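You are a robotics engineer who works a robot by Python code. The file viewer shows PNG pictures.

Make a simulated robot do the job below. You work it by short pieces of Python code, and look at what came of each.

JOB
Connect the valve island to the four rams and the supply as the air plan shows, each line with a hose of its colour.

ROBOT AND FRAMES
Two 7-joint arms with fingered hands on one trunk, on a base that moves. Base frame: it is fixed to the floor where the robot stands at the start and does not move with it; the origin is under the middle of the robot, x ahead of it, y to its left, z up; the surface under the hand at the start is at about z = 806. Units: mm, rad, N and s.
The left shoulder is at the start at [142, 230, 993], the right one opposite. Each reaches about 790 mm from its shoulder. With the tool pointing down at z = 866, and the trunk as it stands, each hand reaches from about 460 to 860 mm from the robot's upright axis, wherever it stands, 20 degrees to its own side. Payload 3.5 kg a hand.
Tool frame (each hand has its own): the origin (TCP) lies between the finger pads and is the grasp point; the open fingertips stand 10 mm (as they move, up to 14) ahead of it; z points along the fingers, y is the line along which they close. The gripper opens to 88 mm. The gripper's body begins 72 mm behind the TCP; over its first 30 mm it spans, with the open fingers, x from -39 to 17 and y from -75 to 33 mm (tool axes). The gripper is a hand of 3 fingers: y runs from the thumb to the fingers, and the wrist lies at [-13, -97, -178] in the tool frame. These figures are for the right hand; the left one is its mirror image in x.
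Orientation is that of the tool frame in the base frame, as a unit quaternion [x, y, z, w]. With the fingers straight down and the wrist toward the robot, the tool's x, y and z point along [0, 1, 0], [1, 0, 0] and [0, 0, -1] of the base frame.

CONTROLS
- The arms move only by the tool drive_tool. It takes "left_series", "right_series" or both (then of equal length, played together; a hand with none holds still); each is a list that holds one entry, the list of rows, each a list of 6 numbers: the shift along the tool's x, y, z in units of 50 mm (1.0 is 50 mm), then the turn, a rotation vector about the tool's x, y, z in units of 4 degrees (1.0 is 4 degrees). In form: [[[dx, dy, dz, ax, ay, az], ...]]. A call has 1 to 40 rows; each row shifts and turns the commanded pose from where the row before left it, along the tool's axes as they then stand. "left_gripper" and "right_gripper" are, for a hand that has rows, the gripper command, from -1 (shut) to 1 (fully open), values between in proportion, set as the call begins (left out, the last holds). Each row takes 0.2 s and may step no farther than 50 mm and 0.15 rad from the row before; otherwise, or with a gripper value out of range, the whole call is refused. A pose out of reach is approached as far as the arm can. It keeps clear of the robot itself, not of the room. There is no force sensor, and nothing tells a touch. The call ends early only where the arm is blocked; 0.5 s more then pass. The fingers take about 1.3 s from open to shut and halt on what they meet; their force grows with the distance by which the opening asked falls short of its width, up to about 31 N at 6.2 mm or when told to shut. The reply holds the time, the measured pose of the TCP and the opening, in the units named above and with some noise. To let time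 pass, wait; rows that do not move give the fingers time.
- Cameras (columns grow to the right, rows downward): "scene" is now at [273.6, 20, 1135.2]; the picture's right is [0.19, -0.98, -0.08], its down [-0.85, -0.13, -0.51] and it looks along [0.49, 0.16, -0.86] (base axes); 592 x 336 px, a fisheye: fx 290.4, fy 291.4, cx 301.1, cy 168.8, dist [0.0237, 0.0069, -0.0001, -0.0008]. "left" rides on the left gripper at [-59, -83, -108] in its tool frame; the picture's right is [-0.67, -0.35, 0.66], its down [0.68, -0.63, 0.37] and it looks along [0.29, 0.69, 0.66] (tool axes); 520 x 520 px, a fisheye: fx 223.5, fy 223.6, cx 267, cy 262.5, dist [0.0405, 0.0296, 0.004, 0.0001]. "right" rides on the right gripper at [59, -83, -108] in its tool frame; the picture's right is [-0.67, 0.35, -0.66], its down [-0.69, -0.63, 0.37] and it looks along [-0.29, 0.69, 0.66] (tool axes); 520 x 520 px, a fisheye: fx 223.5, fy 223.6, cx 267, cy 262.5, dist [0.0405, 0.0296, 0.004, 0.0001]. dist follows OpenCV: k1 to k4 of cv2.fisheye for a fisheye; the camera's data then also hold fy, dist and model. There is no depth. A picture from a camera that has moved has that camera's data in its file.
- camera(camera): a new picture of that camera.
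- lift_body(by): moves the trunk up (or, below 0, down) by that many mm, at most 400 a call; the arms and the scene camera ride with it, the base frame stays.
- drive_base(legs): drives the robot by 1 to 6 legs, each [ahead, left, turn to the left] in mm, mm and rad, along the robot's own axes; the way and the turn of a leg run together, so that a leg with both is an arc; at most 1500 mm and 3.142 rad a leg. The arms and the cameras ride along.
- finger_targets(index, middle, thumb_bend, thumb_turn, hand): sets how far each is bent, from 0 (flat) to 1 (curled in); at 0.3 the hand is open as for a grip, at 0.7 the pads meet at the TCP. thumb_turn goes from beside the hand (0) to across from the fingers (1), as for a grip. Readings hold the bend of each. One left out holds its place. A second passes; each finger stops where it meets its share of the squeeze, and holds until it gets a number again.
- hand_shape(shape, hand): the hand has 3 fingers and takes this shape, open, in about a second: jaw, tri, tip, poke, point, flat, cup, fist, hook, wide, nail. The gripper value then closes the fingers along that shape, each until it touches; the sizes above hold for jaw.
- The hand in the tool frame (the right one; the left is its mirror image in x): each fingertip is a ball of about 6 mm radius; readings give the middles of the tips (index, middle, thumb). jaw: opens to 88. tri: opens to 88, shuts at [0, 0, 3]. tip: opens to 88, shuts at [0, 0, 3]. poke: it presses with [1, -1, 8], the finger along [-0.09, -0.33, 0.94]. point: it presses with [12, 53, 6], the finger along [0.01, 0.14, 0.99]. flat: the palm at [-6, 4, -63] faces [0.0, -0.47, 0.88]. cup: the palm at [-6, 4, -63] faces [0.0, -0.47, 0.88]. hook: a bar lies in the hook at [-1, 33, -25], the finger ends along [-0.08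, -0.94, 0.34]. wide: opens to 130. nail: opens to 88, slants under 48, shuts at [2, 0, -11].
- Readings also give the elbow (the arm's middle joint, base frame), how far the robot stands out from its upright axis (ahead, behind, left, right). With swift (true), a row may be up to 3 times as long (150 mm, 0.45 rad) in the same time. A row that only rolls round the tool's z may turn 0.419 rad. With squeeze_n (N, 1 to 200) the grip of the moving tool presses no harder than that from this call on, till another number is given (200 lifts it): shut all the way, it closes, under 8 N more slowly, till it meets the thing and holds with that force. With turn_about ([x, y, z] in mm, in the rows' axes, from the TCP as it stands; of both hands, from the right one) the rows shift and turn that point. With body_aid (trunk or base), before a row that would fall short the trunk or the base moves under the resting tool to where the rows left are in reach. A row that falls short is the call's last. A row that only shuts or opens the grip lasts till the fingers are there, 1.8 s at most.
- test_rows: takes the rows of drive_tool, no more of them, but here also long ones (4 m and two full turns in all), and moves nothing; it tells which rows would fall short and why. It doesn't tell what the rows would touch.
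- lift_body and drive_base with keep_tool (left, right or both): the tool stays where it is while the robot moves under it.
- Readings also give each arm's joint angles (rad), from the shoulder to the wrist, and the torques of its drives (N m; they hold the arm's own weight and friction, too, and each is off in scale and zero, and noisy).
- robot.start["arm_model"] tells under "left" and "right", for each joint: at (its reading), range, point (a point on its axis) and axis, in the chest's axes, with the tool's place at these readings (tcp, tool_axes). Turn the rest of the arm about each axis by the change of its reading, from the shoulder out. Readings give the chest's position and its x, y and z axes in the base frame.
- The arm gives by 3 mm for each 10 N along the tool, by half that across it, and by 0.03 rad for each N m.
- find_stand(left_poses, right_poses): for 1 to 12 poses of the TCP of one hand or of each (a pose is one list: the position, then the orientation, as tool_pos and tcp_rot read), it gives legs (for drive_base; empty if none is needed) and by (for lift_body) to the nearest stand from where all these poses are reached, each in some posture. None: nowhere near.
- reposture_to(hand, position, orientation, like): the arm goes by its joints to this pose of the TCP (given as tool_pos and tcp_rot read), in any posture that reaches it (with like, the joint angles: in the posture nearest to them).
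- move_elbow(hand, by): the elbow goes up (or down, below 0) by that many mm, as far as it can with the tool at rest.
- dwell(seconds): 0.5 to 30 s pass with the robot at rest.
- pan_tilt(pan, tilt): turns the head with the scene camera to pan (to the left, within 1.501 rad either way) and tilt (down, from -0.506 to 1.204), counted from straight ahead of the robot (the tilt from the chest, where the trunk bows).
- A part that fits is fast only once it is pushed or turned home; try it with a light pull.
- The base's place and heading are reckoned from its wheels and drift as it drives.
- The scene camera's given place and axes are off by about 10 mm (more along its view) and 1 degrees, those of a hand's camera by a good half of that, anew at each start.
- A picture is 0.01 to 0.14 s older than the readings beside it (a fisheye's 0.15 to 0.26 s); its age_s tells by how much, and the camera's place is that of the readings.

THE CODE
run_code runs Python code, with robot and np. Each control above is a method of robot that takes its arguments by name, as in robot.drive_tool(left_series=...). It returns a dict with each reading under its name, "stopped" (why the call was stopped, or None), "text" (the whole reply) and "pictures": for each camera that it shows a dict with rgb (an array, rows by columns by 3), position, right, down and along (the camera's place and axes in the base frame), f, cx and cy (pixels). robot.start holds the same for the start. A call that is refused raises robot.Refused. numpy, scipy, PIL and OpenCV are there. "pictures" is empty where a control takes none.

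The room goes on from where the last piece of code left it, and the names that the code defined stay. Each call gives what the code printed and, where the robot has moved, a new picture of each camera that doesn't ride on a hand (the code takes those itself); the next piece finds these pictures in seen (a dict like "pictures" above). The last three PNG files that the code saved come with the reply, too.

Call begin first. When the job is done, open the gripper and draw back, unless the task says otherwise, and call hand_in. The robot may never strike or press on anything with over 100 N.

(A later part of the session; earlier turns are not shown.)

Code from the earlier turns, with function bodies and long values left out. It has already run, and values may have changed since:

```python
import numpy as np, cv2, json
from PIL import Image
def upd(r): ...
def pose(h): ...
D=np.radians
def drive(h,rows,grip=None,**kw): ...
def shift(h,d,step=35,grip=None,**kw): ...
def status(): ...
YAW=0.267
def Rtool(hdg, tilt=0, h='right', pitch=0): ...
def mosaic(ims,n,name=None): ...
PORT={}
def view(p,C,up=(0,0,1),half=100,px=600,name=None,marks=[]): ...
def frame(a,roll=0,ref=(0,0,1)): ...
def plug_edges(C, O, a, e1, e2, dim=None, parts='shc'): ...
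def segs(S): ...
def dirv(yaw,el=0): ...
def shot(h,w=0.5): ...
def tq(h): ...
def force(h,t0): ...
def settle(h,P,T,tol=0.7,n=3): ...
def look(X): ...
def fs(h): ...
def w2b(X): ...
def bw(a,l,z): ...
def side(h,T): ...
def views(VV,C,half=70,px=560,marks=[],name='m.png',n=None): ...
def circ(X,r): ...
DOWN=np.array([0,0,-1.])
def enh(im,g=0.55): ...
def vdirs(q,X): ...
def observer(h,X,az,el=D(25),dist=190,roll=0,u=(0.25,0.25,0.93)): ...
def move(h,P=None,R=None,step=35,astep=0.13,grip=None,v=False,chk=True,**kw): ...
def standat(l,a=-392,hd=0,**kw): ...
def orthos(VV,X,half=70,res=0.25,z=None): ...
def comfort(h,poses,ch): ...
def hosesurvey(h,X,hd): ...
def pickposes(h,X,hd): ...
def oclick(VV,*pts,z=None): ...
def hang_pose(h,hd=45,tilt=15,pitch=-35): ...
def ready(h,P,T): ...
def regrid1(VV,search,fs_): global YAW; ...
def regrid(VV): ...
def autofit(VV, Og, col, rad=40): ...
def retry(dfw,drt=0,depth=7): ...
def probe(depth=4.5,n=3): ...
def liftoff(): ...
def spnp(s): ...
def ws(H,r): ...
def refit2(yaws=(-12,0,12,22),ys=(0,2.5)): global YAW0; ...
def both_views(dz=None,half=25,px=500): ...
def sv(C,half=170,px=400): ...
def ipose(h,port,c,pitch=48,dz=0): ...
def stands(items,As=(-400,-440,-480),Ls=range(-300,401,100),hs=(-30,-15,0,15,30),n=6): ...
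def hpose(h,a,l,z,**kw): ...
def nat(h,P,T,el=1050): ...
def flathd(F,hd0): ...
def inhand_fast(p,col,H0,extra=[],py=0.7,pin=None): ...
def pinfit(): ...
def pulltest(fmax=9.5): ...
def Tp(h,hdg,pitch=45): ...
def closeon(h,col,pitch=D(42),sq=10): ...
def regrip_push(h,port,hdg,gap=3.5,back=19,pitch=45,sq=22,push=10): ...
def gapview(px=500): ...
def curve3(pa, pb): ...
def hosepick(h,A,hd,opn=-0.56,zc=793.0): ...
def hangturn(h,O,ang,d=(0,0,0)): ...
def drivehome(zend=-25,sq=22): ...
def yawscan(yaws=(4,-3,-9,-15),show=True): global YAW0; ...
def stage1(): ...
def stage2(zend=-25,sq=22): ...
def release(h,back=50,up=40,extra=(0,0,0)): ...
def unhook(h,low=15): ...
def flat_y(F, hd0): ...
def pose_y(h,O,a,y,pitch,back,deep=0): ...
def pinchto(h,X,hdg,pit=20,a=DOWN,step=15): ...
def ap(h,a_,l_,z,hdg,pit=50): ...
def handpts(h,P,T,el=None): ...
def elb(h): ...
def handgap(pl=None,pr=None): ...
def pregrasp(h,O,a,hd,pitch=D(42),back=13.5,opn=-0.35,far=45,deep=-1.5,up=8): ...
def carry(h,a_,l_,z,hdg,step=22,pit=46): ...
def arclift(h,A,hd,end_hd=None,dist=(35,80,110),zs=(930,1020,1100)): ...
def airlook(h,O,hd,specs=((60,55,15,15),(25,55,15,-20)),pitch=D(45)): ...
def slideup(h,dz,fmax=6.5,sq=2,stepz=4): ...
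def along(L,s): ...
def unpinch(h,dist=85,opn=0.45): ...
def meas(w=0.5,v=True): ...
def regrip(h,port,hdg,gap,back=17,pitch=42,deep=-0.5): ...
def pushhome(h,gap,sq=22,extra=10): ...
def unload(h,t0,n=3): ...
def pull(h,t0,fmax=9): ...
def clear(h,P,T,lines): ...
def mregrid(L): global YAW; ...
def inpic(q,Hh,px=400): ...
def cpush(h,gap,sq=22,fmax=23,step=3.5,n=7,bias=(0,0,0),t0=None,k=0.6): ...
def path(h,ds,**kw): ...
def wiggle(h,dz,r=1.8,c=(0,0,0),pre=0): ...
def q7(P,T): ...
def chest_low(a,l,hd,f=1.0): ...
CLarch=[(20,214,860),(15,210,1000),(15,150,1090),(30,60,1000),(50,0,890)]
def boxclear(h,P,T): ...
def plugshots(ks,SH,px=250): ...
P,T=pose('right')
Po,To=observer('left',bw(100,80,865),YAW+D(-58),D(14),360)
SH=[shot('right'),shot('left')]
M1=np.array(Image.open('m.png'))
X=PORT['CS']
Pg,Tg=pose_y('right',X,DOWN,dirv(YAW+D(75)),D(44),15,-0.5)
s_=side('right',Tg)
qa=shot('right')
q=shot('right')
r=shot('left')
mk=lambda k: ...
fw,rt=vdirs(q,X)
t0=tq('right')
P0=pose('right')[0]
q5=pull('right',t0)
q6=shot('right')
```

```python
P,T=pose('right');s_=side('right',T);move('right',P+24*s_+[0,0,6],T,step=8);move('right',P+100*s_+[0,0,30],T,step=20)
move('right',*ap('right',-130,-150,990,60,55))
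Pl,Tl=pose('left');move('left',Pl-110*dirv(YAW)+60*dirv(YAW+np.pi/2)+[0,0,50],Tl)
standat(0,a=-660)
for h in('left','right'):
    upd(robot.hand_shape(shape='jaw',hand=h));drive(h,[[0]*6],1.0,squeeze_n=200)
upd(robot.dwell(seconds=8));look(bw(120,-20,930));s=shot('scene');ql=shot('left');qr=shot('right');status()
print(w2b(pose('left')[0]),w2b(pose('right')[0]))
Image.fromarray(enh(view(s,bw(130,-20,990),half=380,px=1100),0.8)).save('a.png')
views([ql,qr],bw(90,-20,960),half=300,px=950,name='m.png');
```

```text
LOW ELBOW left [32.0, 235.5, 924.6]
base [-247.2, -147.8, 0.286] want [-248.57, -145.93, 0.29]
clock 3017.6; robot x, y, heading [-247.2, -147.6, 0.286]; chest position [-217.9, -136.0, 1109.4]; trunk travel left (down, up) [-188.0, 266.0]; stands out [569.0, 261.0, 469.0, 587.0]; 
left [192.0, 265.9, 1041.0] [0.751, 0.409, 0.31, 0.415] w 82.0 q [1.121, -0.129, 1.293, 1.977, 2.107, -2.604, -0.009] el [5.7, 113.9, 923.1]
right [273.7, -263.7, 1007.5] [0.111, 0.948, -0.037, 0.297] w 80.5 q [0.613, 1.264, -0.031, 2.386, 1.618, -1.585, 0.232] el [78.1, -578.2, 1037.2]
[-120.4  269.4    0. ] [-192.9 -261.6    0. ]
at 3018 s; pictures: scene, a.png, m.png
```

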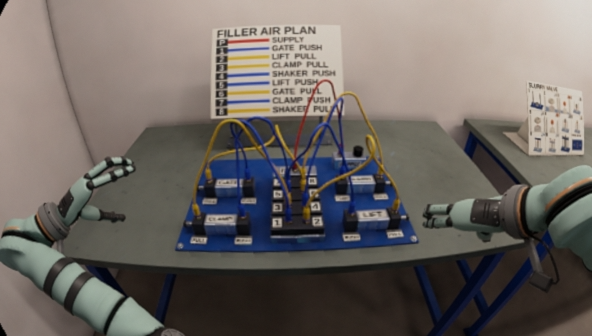

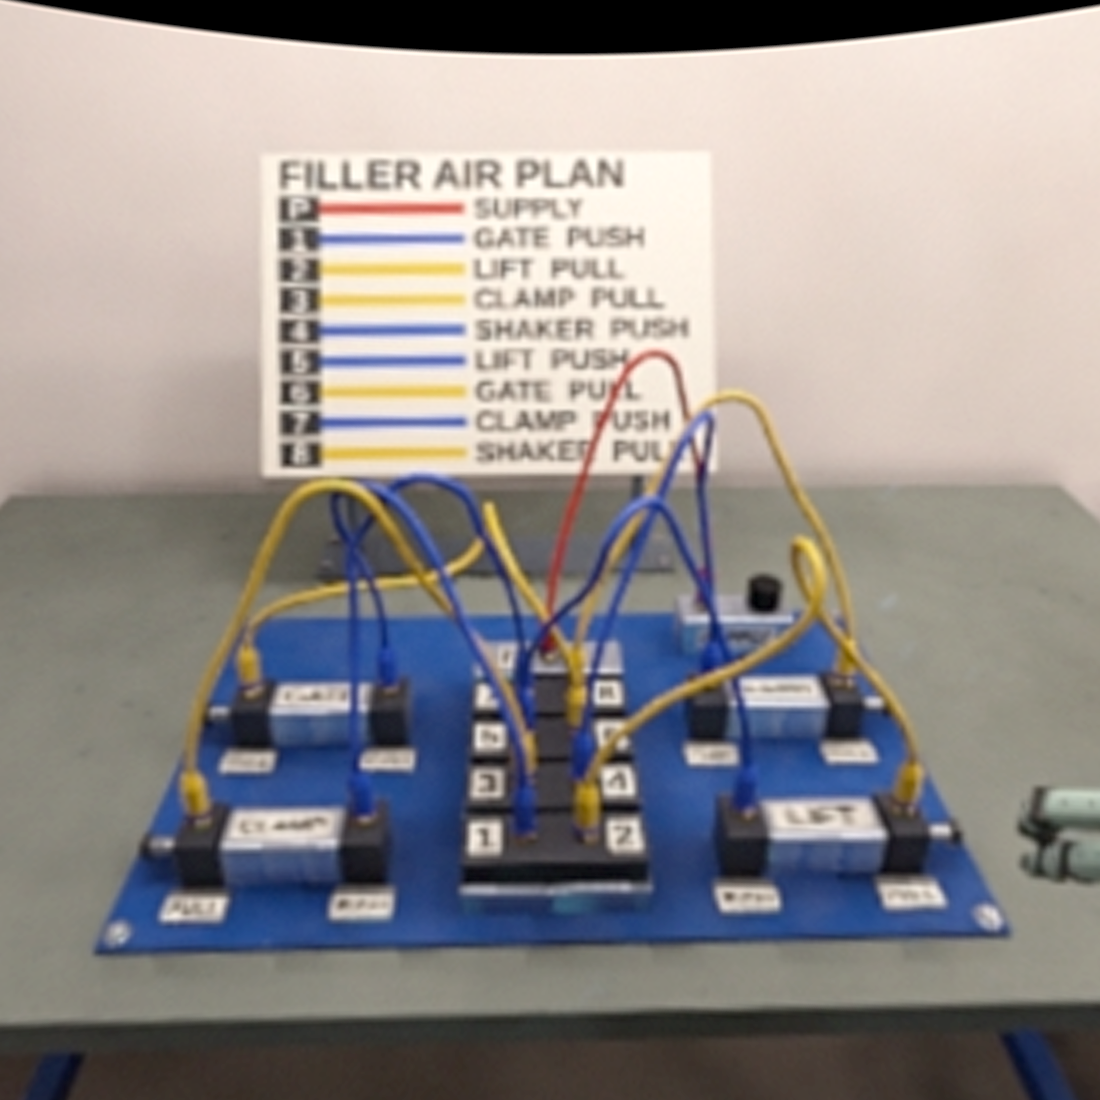

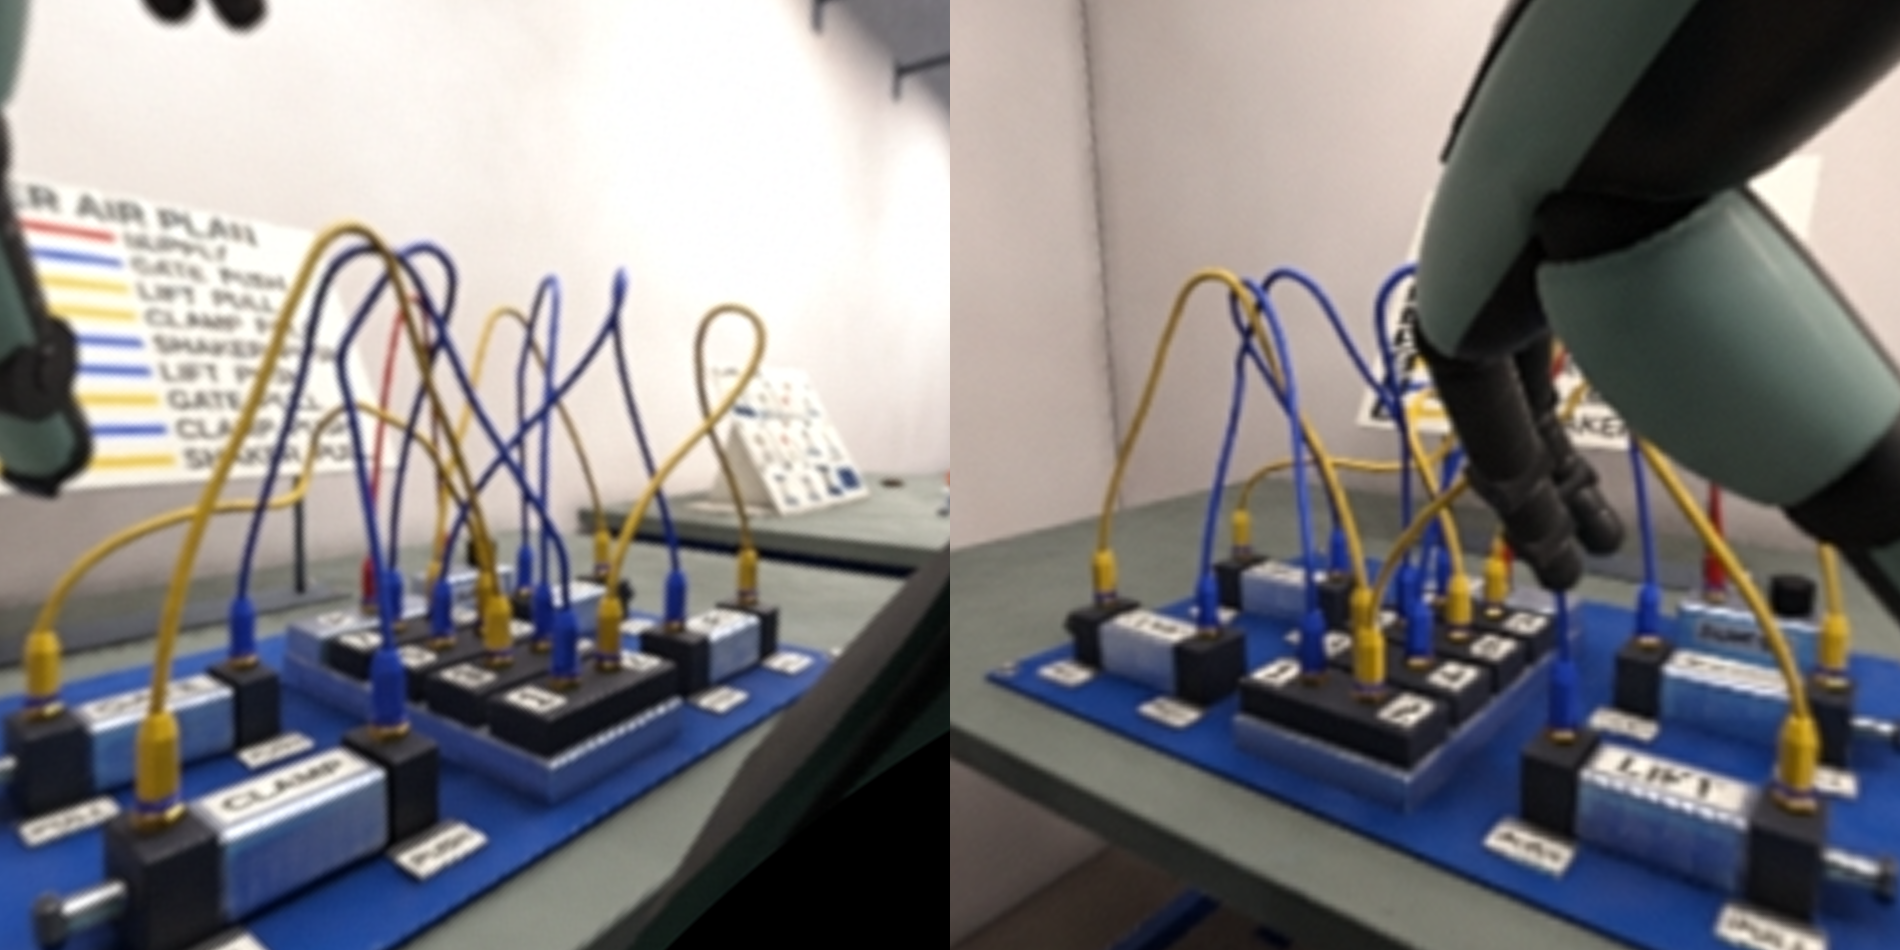

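```python
from PIL import Image
r = robot.camera(camera="scene")
p = r["pictures"]["scene"]
Image.fromarray(np.asarray(p["rgb"]).astype("uint8")).resize((1480,840), Image.LANCZOS).save("final_scene.png")
print(r["text"][:1200])
```

```text
taken
at 3020 s; pictures: final_scene.png
```

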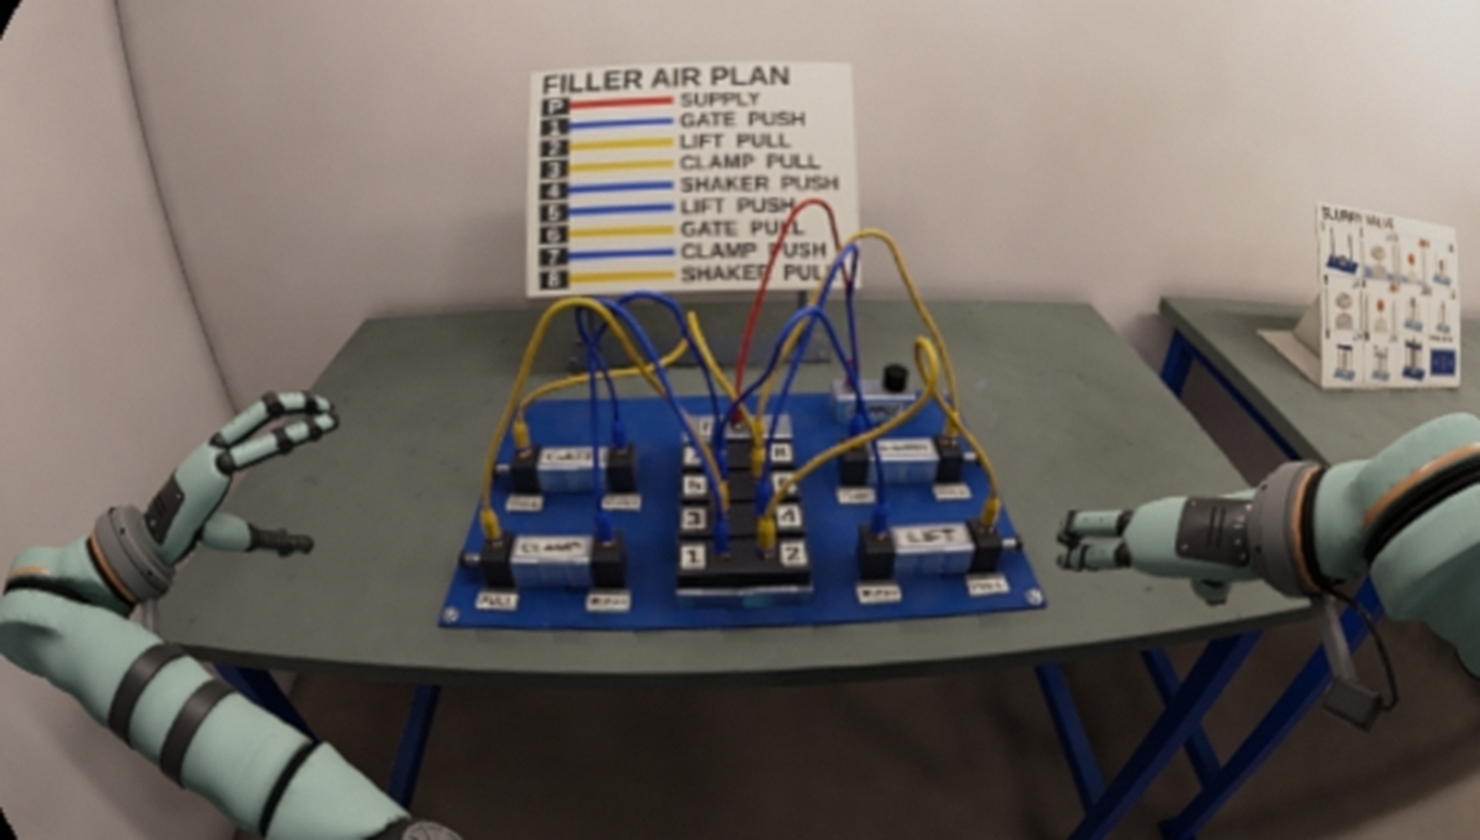

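Request:
hand_in()

```text
Handed in.
```

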